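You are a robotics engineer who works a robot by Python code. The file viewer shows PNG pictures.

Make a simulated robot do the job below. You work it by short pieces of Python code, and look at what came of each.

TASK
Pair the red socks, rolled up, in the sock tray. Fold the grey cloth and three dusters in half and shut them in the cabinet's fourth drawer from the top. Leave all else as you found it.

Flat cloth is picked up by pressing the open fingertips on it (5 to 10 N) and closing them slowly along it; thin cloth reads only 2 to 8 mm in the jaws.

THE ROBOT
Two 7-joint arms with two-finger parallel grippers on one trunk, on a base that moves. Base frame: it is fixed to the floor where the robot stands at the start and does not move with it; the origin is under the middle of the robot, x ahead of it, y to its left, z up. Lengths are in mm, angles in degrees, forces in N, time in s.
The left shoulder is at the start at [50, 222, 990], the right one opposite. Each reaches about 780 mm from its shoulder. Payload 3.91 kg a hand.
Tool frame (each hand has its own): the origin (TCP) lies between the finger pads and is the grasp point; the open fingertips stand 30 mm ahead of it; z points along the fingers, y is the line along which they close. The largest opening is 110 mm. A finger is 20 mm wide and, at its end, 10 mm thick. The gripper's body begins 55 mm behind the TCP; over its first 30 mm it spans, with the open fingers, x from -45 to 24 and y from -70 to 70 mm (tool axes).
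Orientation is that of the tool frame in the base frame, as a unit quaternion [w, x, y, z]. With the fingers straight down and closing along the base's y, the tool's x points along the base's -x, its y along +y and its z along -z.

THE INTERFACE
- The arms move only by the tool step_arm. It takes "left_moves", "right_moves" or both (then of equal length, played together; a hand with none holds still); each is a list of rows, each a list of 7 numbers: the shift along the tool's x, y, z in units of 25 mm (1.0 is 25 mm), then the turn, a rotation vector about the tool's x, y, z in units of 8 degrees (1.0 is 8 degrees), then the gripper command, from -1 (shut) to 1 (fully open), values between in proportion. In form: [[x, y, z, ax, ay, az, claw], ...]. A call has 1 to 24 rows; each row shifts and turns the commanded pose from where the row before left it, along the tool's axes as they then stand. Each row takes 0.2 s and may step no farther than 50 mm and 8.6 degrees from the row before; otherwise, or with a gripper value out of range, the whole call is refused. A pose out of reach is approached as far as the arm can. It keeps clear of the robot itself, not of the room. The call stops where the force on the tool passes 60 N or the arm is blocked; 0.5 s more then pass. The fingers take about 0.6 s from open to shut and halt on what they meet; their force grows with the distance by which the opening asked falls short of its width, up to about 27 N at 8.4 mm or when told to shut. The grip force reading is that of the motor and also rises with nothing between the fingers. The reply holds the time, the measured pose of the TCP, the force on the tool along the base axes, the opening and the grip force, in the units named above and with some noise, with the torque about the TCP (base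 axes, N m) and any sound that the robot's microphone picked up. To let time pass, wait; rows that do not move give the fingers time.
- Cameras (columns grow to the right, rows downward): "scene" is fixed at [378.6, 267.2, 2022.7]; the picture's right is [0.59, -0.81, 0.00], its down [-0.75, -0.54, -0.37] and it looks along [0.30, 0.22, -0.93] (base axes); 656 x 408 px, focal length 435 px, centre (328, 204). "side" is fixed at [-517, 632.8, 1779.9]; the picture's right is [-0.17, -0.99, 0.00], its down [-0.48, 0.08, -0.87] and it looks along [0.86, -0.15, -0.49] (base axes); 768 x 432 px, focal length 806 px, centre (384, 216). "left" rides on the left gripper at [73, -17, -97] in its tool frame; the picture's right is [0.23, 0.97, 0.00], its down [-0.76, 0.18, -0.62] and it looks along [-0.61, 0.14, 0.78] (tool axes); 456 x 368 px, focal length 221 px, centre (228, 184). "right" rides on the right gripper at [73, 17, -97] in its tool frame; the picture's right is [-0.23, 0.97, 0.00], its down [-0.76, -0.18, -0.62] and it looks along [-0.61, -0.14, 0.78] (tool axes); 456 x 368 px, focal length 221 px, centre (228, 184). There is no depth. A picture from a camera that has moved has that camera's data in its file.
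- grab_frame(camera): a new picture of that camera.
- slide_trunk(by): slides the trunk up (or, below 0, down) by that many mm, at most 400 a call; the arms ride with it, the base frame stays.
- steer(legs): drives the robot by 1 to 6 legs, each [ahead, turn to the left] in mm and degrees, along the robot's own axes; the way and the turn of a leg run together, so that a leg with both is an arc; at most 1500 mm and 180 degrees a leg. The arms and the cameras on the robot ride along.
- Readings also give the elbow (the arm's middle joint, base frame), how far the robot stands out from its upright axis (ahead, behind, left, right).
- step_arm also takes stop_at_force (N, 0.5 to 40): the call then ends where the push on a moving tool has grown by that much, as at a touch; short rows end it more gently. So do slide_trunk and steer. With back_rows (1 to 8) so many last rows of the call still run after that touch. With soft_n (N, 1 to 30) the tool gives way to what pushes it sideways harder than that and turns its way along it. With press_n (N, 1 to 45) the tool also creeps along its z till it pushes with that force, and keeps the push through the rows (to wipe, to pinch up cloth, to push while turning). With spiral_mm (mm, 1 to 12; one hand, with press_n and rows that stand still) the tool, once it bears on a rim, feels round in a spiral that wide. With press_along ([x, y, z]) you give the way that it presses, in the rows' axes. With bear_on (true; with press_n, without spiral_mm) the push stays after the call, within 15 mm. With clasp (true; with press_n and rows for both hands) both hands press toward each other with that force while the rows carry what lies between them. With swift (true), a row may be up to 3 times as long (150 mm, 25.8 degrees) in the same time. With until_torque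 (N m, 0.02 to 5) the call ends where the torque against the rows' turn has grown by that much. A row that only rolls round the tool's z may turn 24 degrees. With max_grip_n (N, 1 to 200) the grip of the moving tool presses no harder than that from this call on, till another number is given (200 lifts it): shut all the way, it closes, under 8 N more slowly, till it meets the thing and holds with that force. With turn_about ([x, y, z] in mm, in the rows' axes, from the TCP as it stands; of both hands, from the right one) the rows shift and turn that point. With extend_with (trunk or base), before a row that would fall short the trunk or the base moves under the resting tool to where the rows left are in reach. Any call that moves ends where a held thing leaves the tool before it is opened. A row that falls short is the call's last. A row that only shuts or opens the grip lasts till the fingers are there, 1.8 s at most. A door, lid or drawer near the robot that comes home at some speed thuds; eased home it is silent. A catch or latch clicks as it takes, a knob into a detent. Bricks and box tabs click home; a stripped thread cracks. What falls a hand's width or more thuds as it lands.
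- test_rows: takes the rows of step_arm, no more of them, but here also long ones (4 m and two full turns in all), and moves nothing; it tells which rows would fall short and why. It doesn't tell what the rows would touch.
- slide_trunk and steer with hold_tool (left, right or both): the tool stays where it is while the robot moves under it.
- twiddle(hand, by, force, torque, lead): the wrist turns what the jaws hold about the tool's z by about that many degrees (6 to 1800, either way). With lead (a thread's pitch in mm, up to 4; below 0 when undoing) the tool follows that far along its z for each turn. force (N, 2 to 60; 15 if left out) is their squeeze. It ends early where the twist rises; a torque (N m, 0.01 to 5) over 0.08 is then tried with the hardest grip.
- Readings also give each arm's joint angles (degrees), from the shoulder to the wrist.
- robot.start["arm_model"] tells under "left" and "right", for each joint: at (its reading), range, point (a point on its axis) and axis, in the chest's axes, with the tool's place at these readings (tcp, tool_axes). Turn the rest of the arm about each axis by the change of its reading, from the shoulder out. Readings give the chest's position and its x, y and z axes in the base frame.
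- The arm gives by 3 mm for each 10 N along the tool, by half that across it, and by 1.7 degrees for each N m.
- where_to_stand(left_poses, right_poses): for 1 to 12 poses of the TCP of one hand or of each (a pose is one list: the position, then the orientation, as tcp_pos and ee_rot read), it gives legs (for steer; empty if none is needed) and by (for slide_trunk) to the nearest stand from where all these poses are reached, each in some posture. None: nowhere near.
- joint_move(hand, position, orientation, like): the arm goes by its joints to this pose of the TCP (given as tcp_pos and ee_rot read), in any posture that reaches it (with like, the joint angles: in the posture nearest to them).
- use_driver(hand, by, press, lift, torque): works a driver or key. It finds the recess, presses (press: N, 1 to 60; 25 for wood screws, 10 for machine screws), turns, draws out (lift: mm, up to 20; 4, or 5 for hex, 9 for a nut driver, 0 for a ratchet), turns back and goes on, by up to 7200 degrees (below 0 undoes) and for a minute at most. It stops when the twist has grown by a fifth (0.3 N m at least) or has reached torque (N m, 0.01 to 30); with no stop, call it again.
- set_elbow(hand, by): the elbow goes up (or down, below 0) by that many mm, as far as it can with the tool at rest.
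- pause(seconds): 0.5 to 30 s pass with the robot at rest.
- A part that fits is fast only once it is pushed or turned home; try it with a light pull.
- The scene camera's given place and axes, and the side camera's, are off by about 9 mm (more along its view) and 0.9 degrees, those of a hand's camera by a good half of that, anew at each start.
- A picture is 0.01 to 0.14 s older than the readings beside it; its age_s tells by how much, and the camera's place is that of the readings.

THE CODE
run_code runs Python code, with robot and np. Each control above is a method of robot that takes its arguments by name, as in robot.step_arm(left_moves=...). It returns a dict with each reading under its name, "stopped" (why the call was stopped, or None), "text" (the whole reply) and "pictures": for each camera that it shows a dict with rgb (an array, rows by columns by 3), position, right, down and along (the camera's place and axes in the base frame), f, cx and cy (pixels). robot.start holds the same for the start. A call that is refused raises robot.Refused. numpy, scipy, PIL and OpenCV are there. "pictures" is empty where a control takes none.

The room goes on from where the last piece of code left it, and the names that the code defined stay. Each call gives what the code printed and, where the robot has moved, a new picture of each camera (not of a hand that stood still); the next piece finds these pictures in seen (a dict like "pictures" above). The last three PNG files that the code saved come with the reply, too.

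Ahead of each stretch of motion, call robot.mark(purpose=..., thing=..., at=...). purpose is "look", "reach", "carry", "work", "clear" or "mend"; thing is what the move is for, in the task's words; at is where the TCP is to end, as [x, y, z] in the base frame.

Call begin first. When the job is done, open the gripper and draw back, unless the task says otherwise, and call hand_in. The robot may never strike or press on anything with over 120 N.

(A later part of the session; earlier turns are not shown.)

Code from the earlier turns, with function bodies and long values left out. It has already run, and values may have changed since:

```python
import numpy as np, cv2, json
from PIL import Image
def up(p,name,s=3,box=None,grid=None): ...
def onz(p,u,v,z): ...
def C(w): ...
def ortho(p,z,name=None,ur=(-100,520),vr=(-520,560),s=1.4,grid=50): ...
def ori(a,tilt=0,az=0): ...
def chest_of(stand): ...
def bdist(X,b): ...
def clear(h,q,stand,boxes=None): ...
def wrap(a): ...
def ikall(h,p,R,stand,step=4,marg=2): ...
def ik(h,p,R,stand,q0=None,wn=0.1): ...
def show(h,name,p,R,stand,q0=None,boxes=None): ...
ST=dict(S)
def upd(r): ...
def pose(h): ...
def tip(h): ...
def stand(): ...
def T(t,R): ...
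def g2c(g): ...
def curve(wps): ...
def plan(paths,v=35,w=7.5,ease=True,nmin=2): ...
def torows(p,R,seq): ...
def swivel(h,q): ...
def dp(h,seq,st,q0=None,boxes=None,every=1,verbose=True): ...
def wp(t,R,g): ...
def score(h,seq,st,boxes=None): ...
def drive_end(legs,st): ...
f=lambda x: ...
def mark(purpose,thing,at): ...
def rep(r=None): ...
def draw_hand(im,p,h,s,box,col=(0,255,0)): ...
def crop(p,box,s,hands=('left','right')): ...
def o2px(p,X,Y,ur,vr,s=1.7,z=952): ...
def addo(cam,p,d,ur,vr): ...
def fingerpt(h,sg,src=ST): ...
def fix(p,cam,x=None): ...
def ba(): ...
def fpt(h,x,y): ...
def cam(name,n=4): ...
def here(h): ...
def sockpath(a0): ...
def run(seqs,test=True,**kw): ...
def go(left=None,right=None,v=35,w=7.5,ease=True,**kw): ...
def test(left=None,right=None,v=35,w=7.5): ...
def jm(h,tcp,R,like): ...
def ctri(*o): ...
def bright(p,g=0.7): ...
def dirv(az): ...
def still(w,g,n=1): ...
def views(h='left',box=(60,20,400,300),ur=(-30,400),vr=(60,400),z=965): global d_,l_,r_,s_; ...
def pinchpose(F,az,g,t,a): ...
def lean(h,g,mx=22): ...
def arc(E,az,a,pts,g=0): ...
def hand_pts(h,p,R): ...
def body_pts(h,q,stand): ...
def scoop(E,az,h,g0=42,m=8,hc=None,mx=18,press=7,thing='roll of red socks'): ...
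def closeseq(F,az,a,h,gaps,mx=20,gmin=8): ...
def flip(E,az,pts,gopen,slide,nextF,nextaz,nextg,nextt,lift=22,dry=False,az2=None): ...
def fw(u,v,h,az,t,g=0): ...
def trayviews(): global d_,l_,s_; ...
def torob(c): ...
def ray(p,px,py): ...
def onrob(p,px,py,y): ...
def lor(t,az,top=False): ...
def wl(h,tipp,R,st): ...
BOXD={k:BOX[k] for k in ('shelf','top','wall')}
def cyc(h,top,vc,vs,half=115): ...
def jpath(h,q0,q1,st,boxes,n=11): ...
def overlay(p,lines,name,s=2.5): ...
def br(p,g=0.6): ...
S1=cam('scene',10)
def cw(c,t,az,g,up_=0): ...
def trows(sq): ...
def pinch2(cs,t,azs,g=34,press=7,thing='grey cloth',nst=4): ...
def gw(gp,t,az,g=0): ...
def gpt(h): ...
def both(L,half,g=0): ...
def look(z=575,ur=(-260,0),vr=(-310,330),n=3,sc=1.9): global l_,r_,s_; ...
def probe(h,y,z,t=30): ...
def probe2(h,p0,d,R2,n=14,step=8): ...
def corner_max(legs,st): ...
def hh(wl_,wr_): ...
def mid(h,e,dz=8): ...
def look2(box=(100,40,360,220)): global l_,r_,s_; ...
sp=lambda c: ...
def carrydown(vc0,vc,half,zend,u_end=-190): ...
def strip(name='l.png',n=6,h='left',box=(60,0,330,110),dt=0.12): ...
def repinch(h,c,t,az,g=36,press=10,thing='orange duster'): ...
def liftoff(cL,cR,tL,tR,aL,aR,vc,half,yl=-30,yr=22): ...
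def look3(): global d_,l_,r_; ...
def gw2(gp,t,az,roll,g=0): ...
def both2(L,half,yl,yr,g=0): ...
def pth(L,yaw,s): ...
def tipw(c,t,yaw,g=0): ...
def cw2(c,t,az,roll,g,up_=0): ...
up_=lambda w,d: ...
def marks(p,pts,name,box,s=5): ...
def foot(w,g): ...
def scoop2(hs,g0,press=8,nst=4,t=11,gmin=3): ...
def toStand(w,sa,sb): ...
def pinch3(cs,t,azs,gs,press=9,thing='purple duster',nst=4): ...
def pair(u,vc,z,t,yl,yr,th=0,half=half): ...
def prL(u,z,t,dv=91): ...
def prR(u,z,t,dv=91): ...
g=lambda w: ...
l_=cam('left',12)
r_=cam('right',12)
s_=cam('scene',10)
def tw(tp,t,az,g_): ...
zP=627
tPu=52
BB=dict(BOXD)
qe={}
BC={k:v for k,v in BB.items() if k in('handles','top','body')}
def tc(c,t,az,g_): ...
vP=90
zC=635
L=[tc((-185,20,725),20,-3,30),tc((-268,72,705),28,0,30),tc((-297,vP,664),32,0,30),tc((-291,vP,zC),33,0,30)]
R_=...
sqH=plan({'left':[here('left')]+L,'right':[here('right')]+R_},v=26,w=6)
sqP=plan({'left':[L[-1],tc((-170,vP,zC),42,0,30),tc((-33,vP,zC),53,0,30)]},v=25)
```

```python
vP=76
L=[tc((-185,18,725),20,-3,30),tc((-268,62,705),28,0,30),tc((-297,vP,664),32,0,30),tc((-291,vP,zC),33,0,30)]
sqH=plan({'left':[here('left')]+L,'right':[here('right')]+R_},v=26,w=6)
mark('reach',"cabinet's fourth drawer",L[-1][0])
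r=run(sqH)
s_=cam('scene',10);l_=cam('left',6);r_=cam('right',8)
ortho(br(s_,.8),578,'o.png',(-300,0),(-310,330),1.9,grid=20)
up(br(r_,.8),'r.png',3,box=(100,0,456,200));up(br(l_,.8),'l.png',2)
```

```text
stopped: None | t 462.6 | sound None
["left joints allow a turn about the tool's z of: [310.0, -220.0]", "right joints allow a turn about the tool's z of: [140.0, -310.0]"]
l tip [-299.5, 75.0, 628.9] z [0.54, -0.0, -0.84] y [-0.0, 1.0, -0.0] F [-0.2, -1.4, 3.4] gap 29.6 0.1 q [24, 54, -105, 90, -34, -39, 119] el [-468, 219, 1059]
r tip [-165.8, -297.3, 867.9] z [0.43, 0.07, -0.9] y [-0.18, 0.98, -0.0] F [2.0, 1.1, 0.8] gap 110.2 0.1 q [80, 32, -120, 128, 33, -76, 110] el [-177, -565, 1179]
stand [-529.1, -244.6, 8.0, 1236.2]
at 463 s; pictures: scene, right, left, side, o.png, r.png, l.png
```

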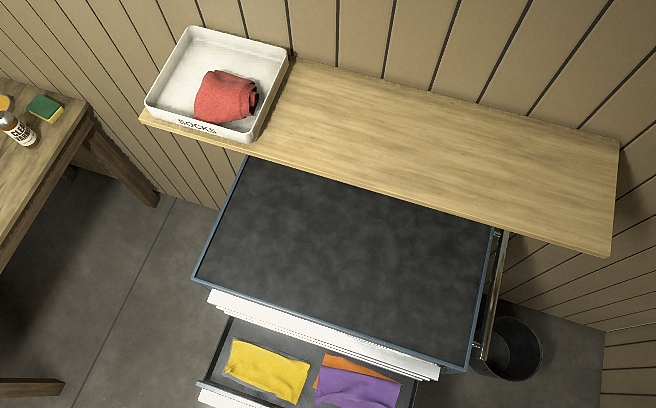

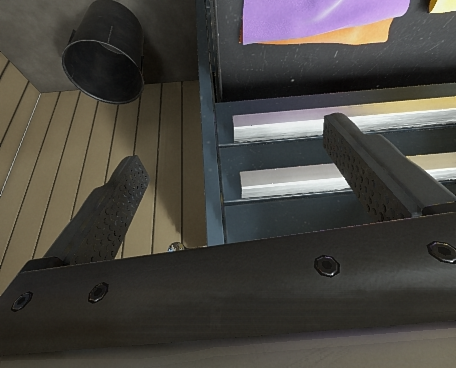

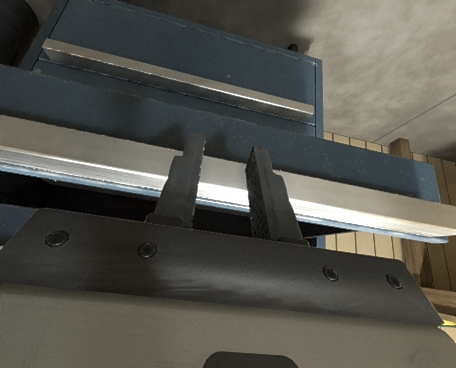

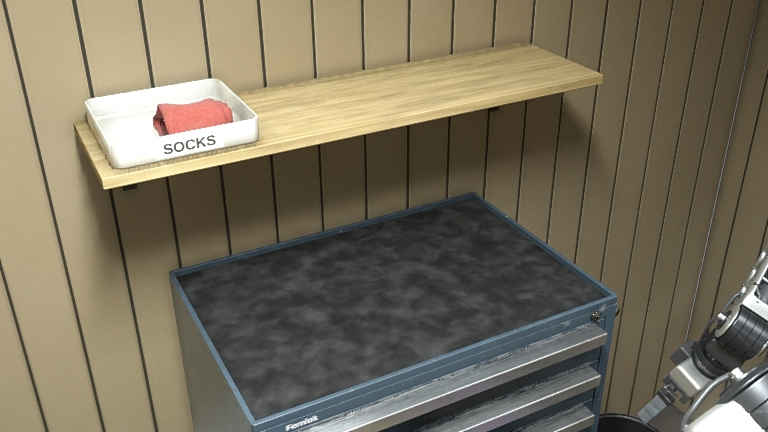

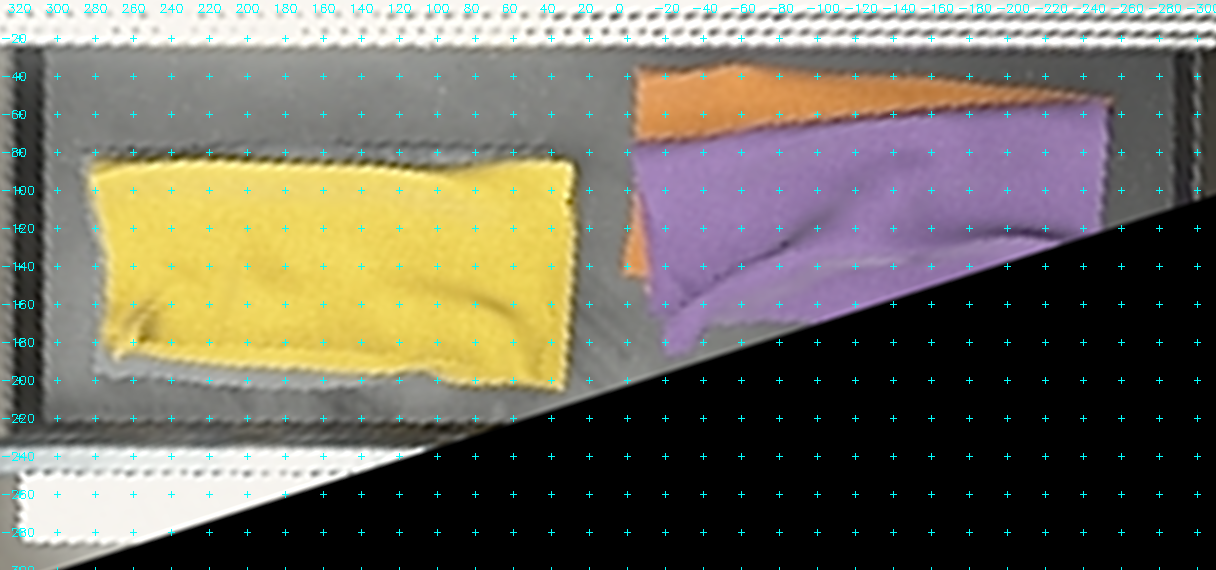

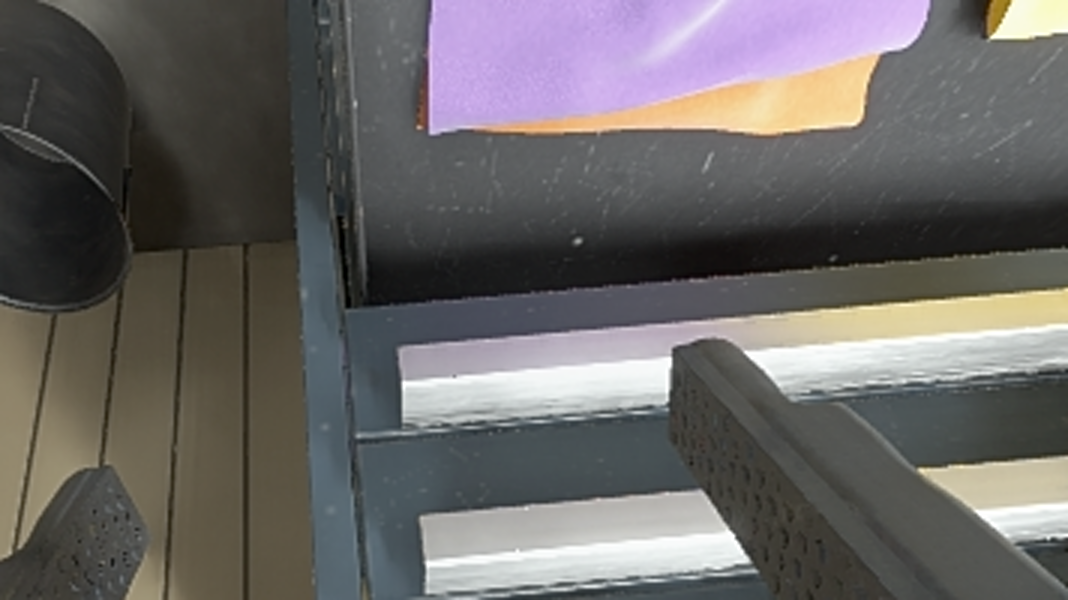

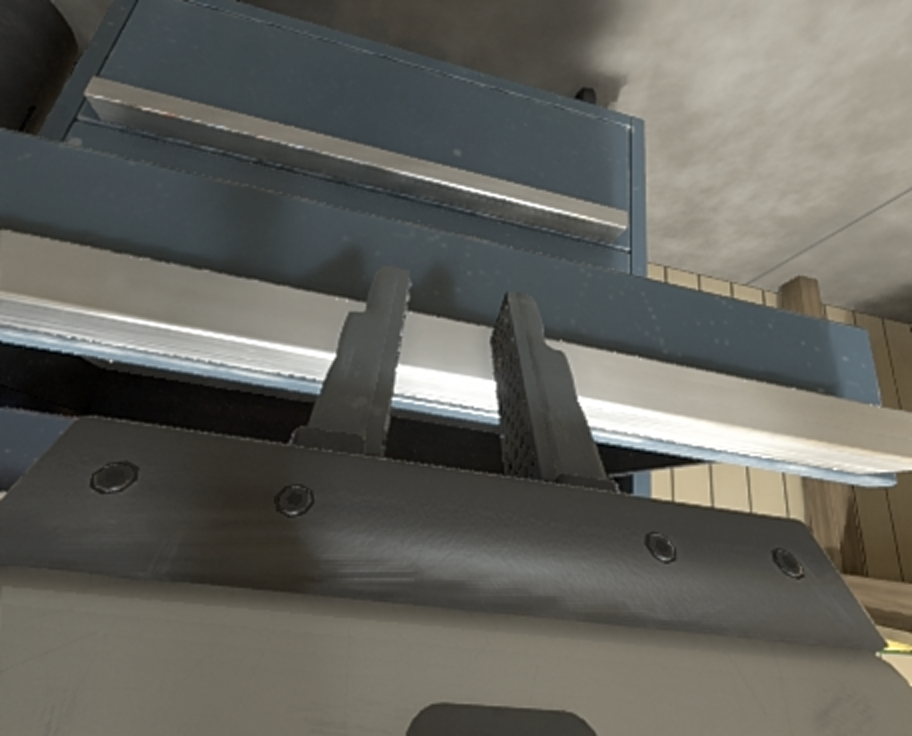

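```python
marks(l_,[(-278,v,z) for v in (20,76,130) for z in (624,635,646)],'l.png',(100,100,380,240),4)
sqP=plan({'left':[here('left'),tc((-272,vP,zC),34,0,30),tc((-170,vP,zC),42,0,30),tc((-52,vP,zC),52,0,30)]},v=15)
trows(sqP);print([np.round(w[0][0]) for w in sqP['left']])
dp('left',sqP['left']+[tc((-28,vP,zC),52,0,30)],stand(),np.array(ST['left_joint angles']),BC,every=4);
```

```text
17 rows: every row is in reach
[np.float64(-307.0), np.float64(-292.0), np.float64(-278.0), np.float64(-263.0), np.float64(-249.0), np.float64(-234.0), np.float64(-220.0), np.float64(-205.0), np.float64(-190.0), np.float64(-176.0), np.float64(-161.0), np.float64(-147.0), np.float64(-132.0), np.float64(-118.0), np.float64(-103.0), np.float64(-88.0), np.float64(-82.0)]
0 [-307, 76, 654] [25, 53, -105, 89, -34, -39, 119] sw 133 {}
4 [-249, 76, 653] [30, 49, -106, 83, -34, -37, 121] sw 123 {}
8 [-190, 76, 650] [33, 43, -105, 73, -38, -34, 127] sw 118 {}
12 [-132, 76, 648] [36, 35, -105, 60, -45, -30, 136] sw 114 {}
16 [-82, 76, 646] [37, 27, -104, 44, -57, -27, 150] sw 111 {}
17 [-58, 76, 646] [38, 22, -104, 36, -63, -23, 157] sw 110 {'handles': 39}
max joint step 9.0 min clear {'top': (71, 17), 'handles': (39, 17), 'body': (53, 0)}
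at 463 s; pictures: scene, side, l.png
```

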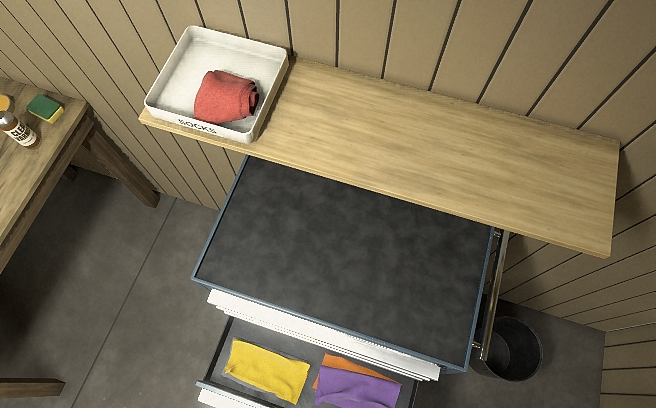

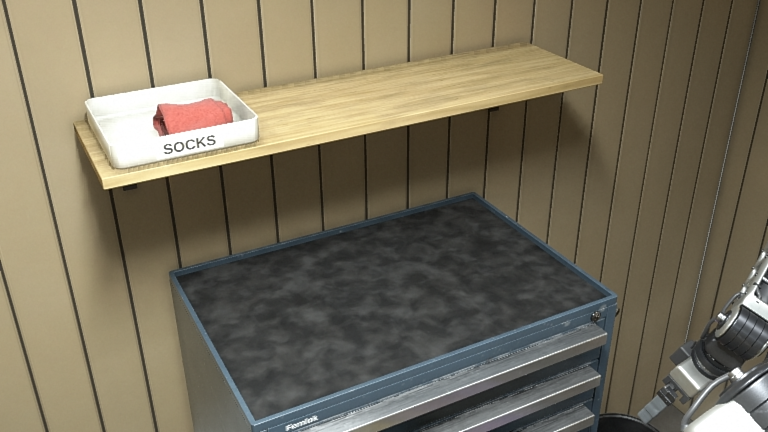

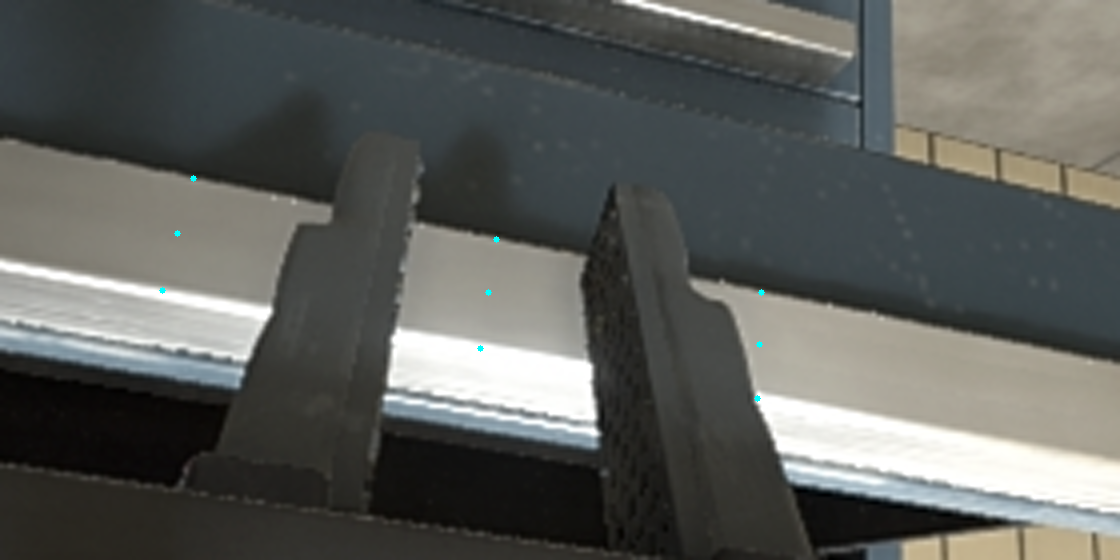

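```python
us=[-285,-279,-272,-262,-249]+list(np.linspace(-234,-70,12))+[-59,-52]
sqP={'left':[tc((u,vP,zC),float(np.interp(u,[-291,-170,-52],[33,42,52])),0,30) for u in us]}
mark('work',"cabinet's fourth drawer",tc((-33,vP,zC),52,0,30)[0])
r=run(sqP)
l_=cam('left',4);d_=cam('side',3);up(br(l_,.8),'l.png',2)
p,R=pose('left');print('contact corner',(p+30*R[:,2]-10*R[:,0]).round(1))
```

```text
stopped: None | t 466.9 | sound None
["left joints allow a turn about the tool's z of: [340.0, -30.0]"]
l tip [-58.3, 76.2, 627.9] z [0.79, -0.0, -0.61] y [0.0, 1.0, -0.0] F [-3.0, -0.1, 1.6] gap 29.6 0.0 q [32, 27, -93, 44, -64, -23, 147] el [-383, 120, 1005]
r tip [-166.1, -297.1, 867.8] z [0.43, 0.07, -0.9] y [-0.18, 0.98, -0.01] F [2.2, 1.2, 0.7] gap 110.2 0.0 q [80, 32, -120, 128, 33, -76, 110] el [-177, -564, 1179]
stand [-529.0, -244.6, 8.0, 1236.8]
contact corner [-52.2  76.1 635.8]
at 467 s; pictures: scene, left, side, l.png
```

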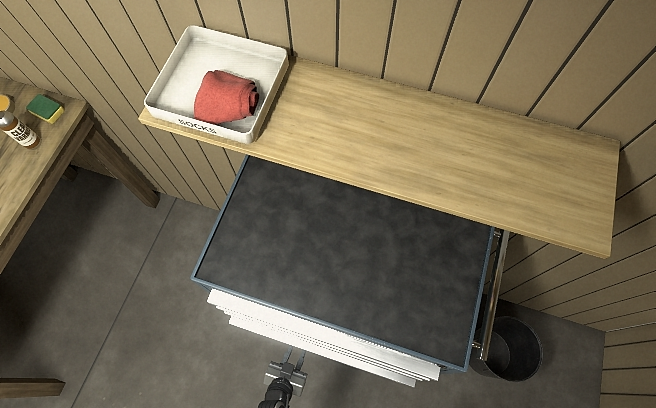

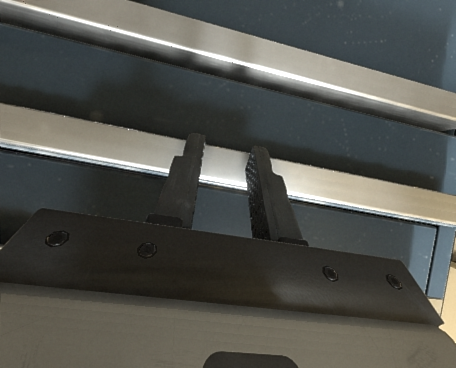

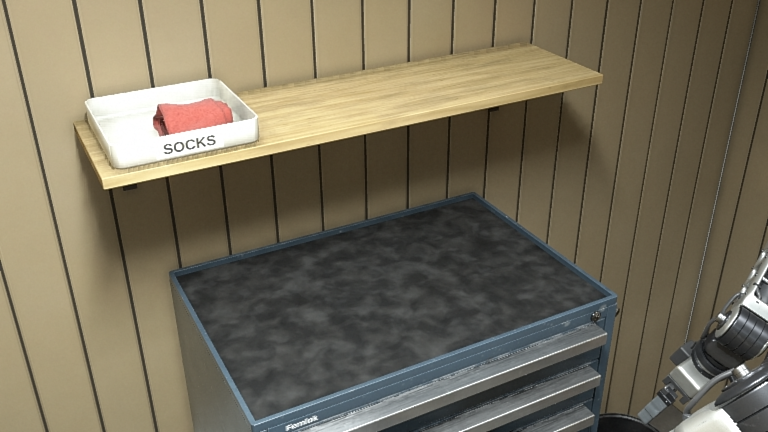

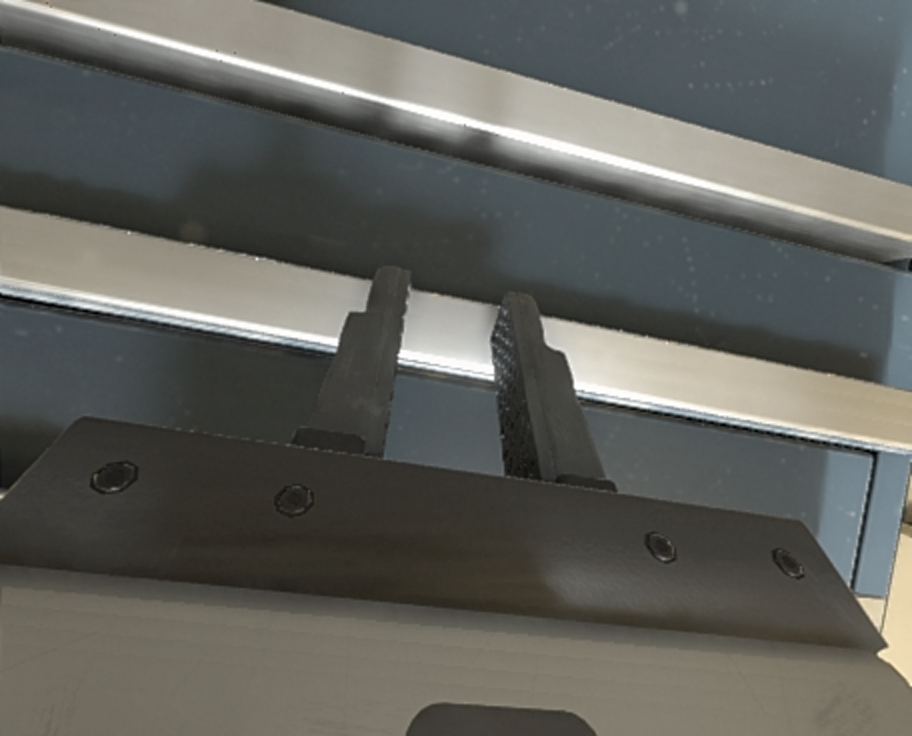

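```python
sqP={'left':[tc((u,vP,zC),52,0,30) for u in np.arange(-49,-23,3.0)]}
r=run(sqP,stop_at_force=13)
p,R=pose('left');print('contact corner',(p+30*R[:,2]-10*R[:,0]).round(1))
s_=cam('scene',8);up(s_,'s.png',6,box=(185,265,325,365));up(S1,'s1.png',6,box=(185,265,325,365))
```

```text
stopped: stopped in row 9 (left hand): the force on the tool changed by as much as was asked; the commanded pose now lies on the row's line, as far along as the tool got | t 469.2 | sound None
["left joints allow a turn about the tool's z of: [340.0, -20.0]", 'heard: click', "stopped in row 9 (left hand): the force on the tool changed by as much as was asked; the commanded pose now lies on the row's line, as far along as the tool got"]
l tip [-40.3, 76.3, 625.9] z [0.79, 0.0, -0.62] y [-0.0, 1.0, 0.01] F [-2.8, 0.2, 3.7] gap 29.6 0.0 q [34, 23, -92, 37, -68, -21, 152] el [-371, 103, 1002]
r tip [-166.3, -297.2, 867.7] z [0.43, 0.07, -0.9] y [-0.18, 0.98, -0.01] F [2.0, 0.6, 1.0] gap 110.2 0.0 q [80, 32, -120, 128, 33, -76, 110] el [-177, -565, 1179]
stand [-529.2, -244.7, 8.0, 1236.7]
contact corner [-34.1  76.3 633.8]
at 469 s; pictures: scene, left, side, s.png, s1.png
```

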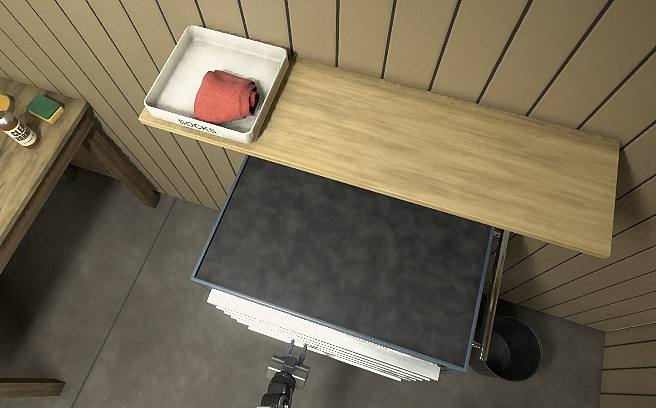

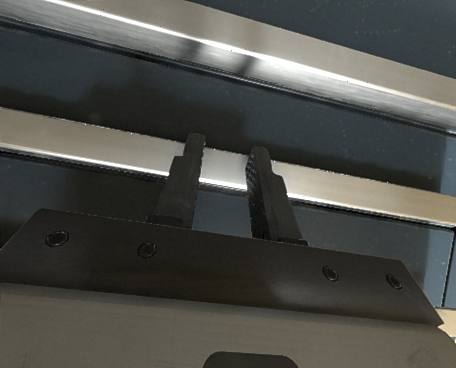

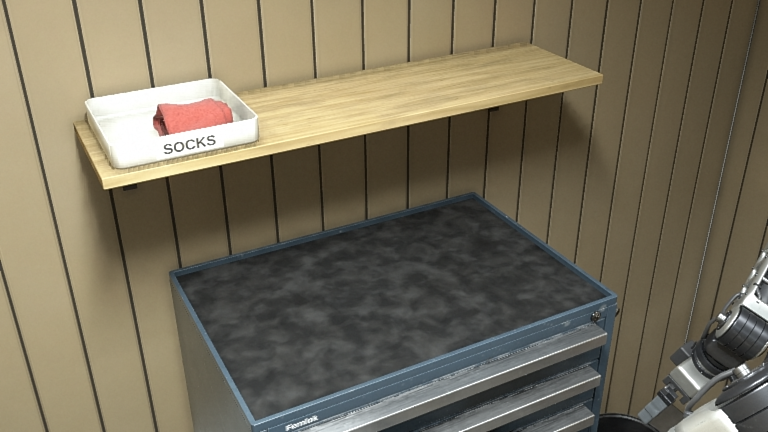

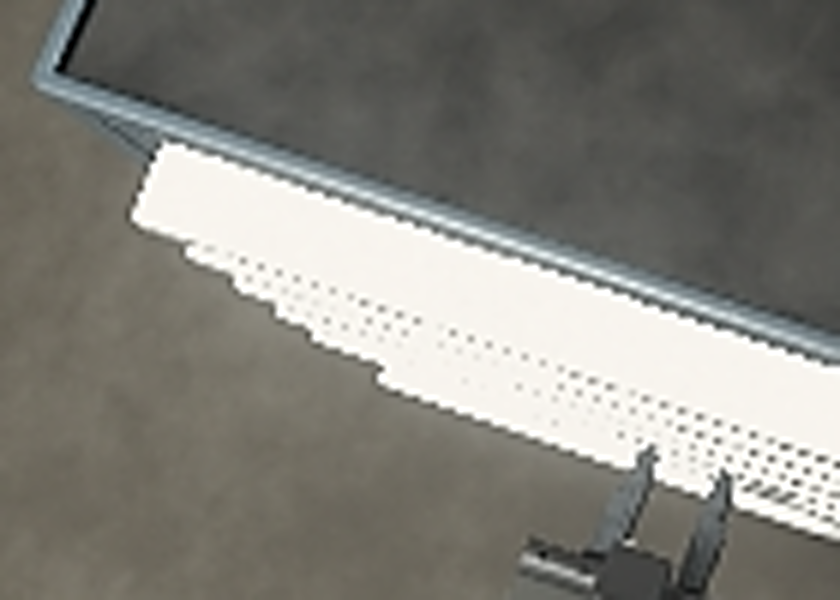

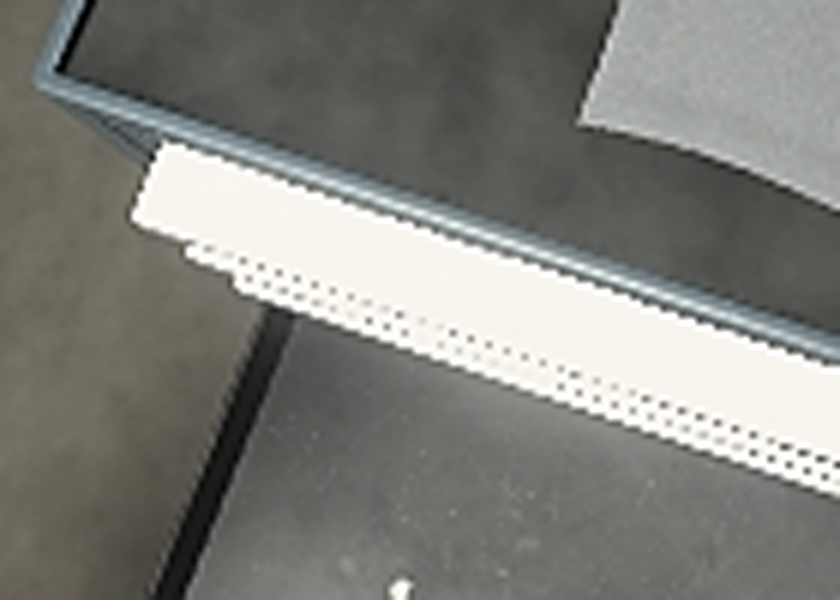

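```python
L=[tc((-70,vP,645),50,0,40),tc((-135,vP-4,705),42,0,80),tc((-170,vP-10,770),35,0,110)]
sq=plan({'left':[here('left')]+L},v=28,w=6)
mark('clear',"cabinet's fourth drawer",L[-1][0])
r=run(sq)
s_=cam('scene',10);d_=cam('side',10);l_=cam('left',6);r_=cam('right',6)
s0=np.array(robot.start['pictures']['scene']['rgb']);d0=np.array(robot.start['pictures']['side']['rgb'])
Image.fromarray(np.vstack([cv2.resize(s0,None,fx=1.6,fy=1.6),cv2.resize(np.array(s_['rgb']).astype(np.uint8),None,fx=1.6,fy=1.6)])).save('s.png')
Image.fromarray(np.vstack([cv2.resize(d0,None,fx=1.4,fy=1.4),cv2.resize(np.array(d_['rgb']).astype(np.uint8),None,fx=1.4,fy=1.4)])).save('d.png')
a=cv2.resize(s0[265:365,185:325],None,fx=5,fy=5,interpolation=cv2.INTER_CUBIC);b=cv2.resize(np.array(s_['rgb']).astype(np.uint8)[265:365,185:325],None,fx=5,fy=5,interpolation=cv2.INTER_CUBIC)
Image.fromarray(np.hstack([a,b])).save('h.png')
```

```text
stopped: None | t 471.5 | sound None
["left joints allow a turn about the tool's z of: [290.0, -190.0]"]
l tip [-178.1, 65.4, 764.8] z [0.58, 0.0, -0.82] y [-0.0, 1.0, 0.0] F [-0.4, -0.8, 3.0] gap 110.2 0.0 q [50, 61, -107, 110, -1, -44, 92] el [-427, 249, 1131]
r tip [-166.2, -297.2, 867.6] z [0.43, 0.07, -0.9] y [-0.18, 0.98, -0.01] F [1.9, 0.7, 1.3] gap 110.2 0.2 q [79, 32, -120, 128, 33, -76, 110] el [-177, -564, 1179]
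stand [-529.1, -244.6, 8.0, 1237.3]
at 471 s; pictures: scene, left, side, s.png, d.png, h.png
```

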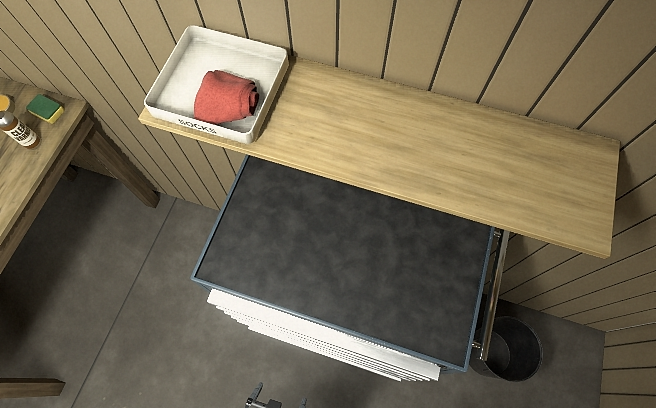

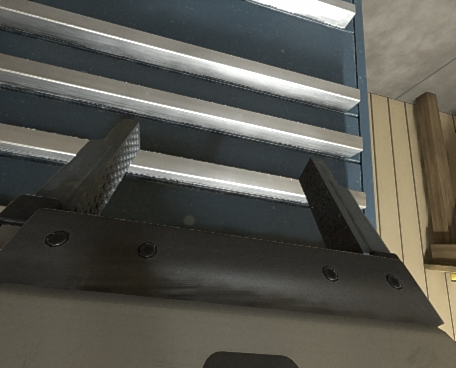

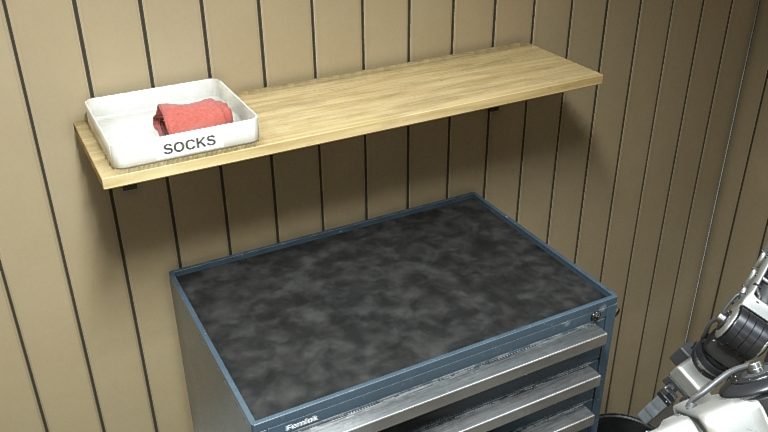

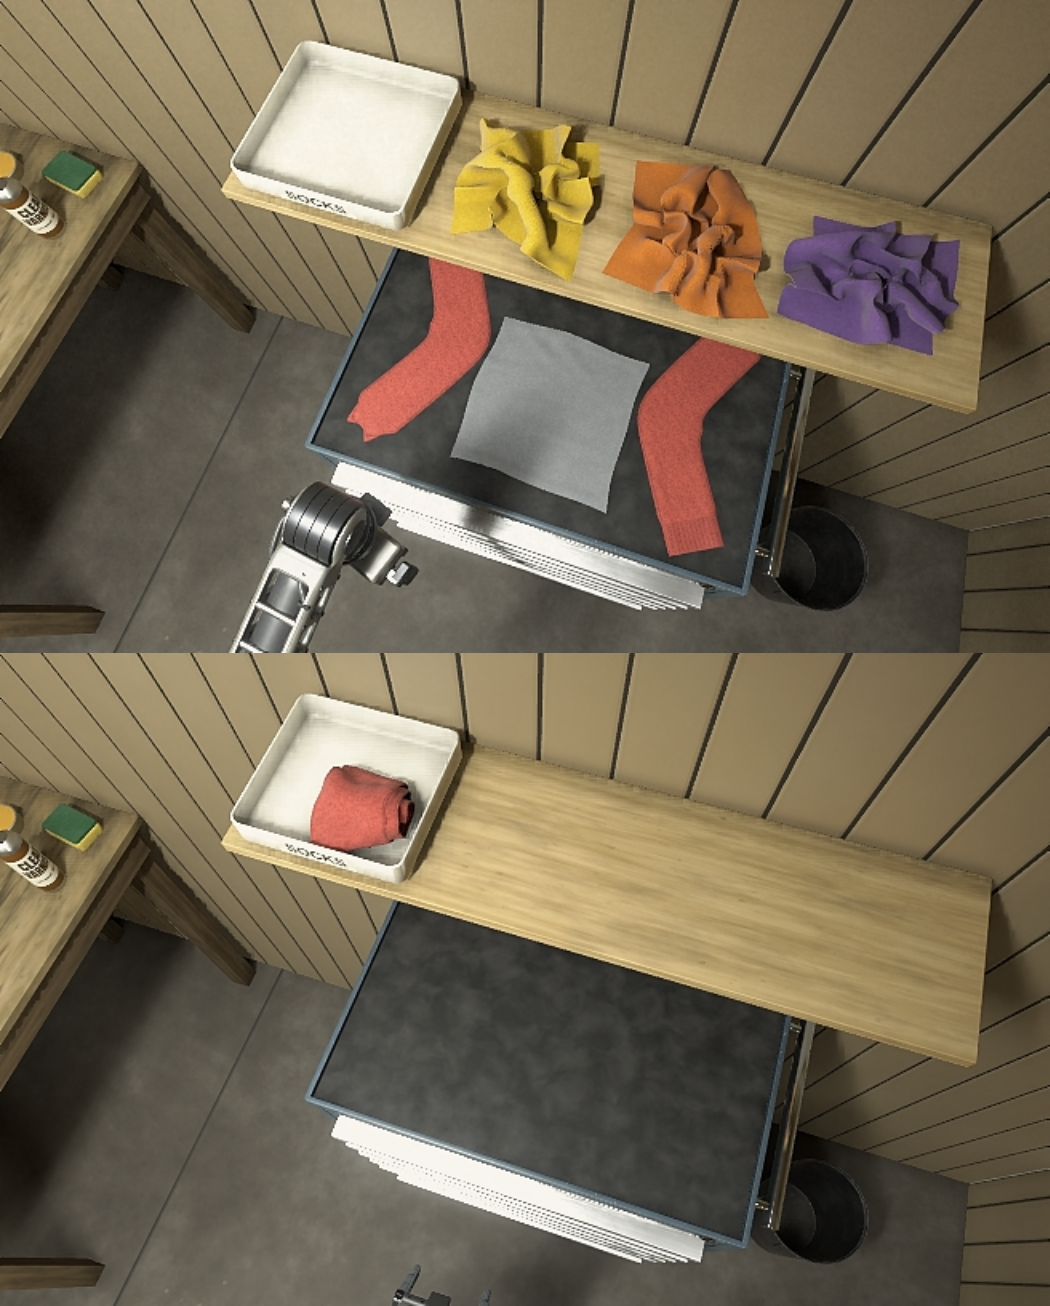

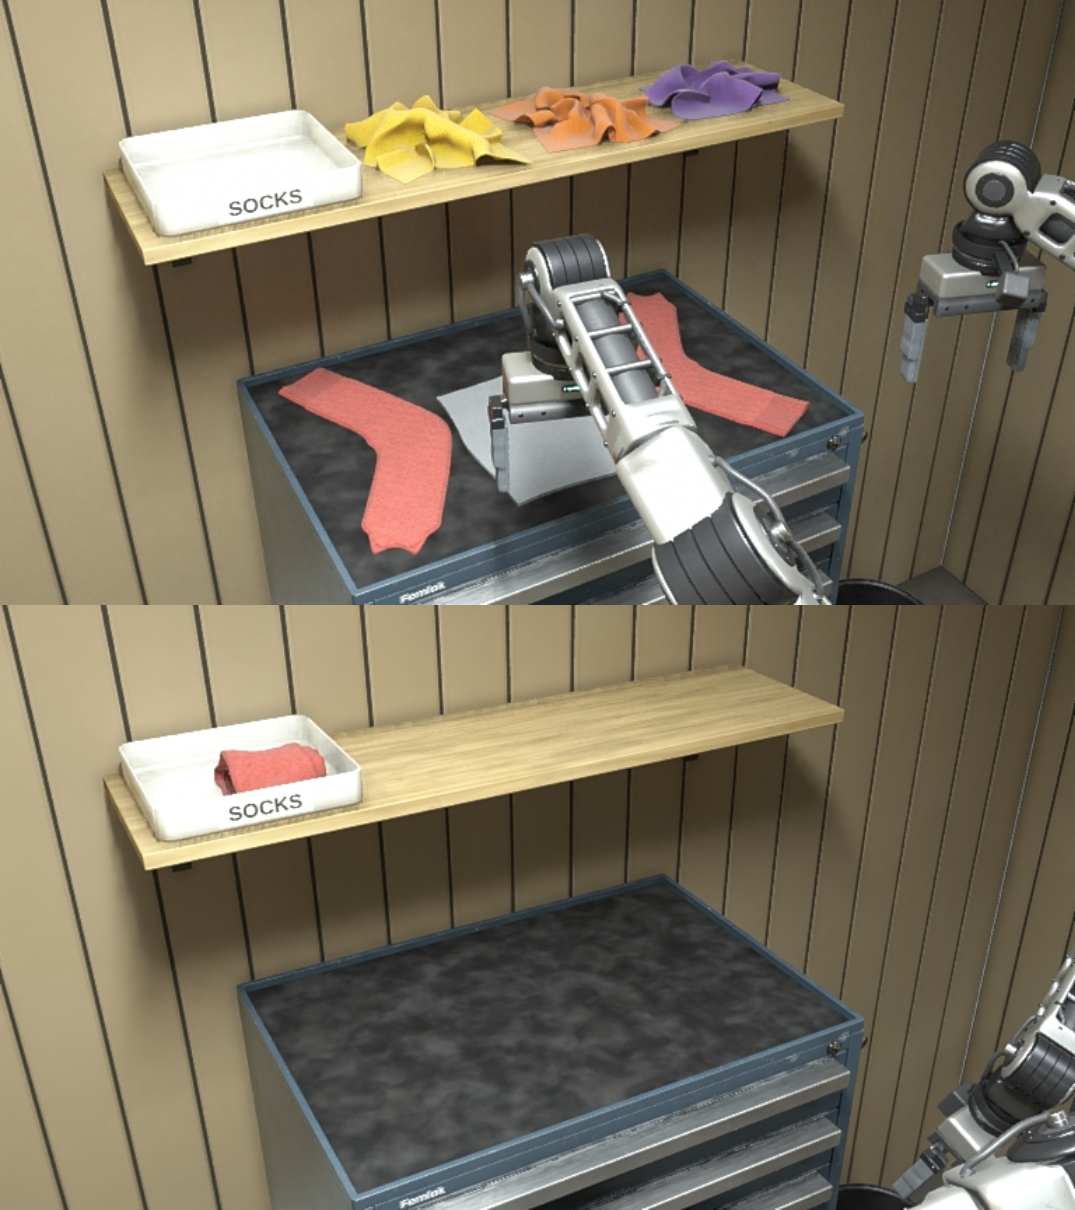

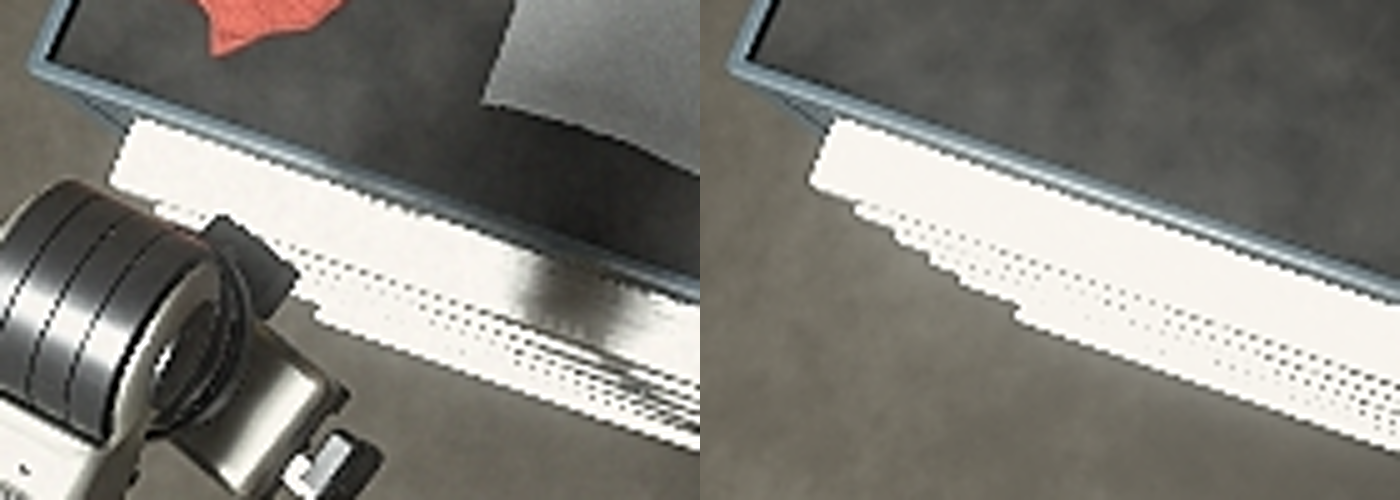

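Request:
hand_in()

```text
Handed in.
```

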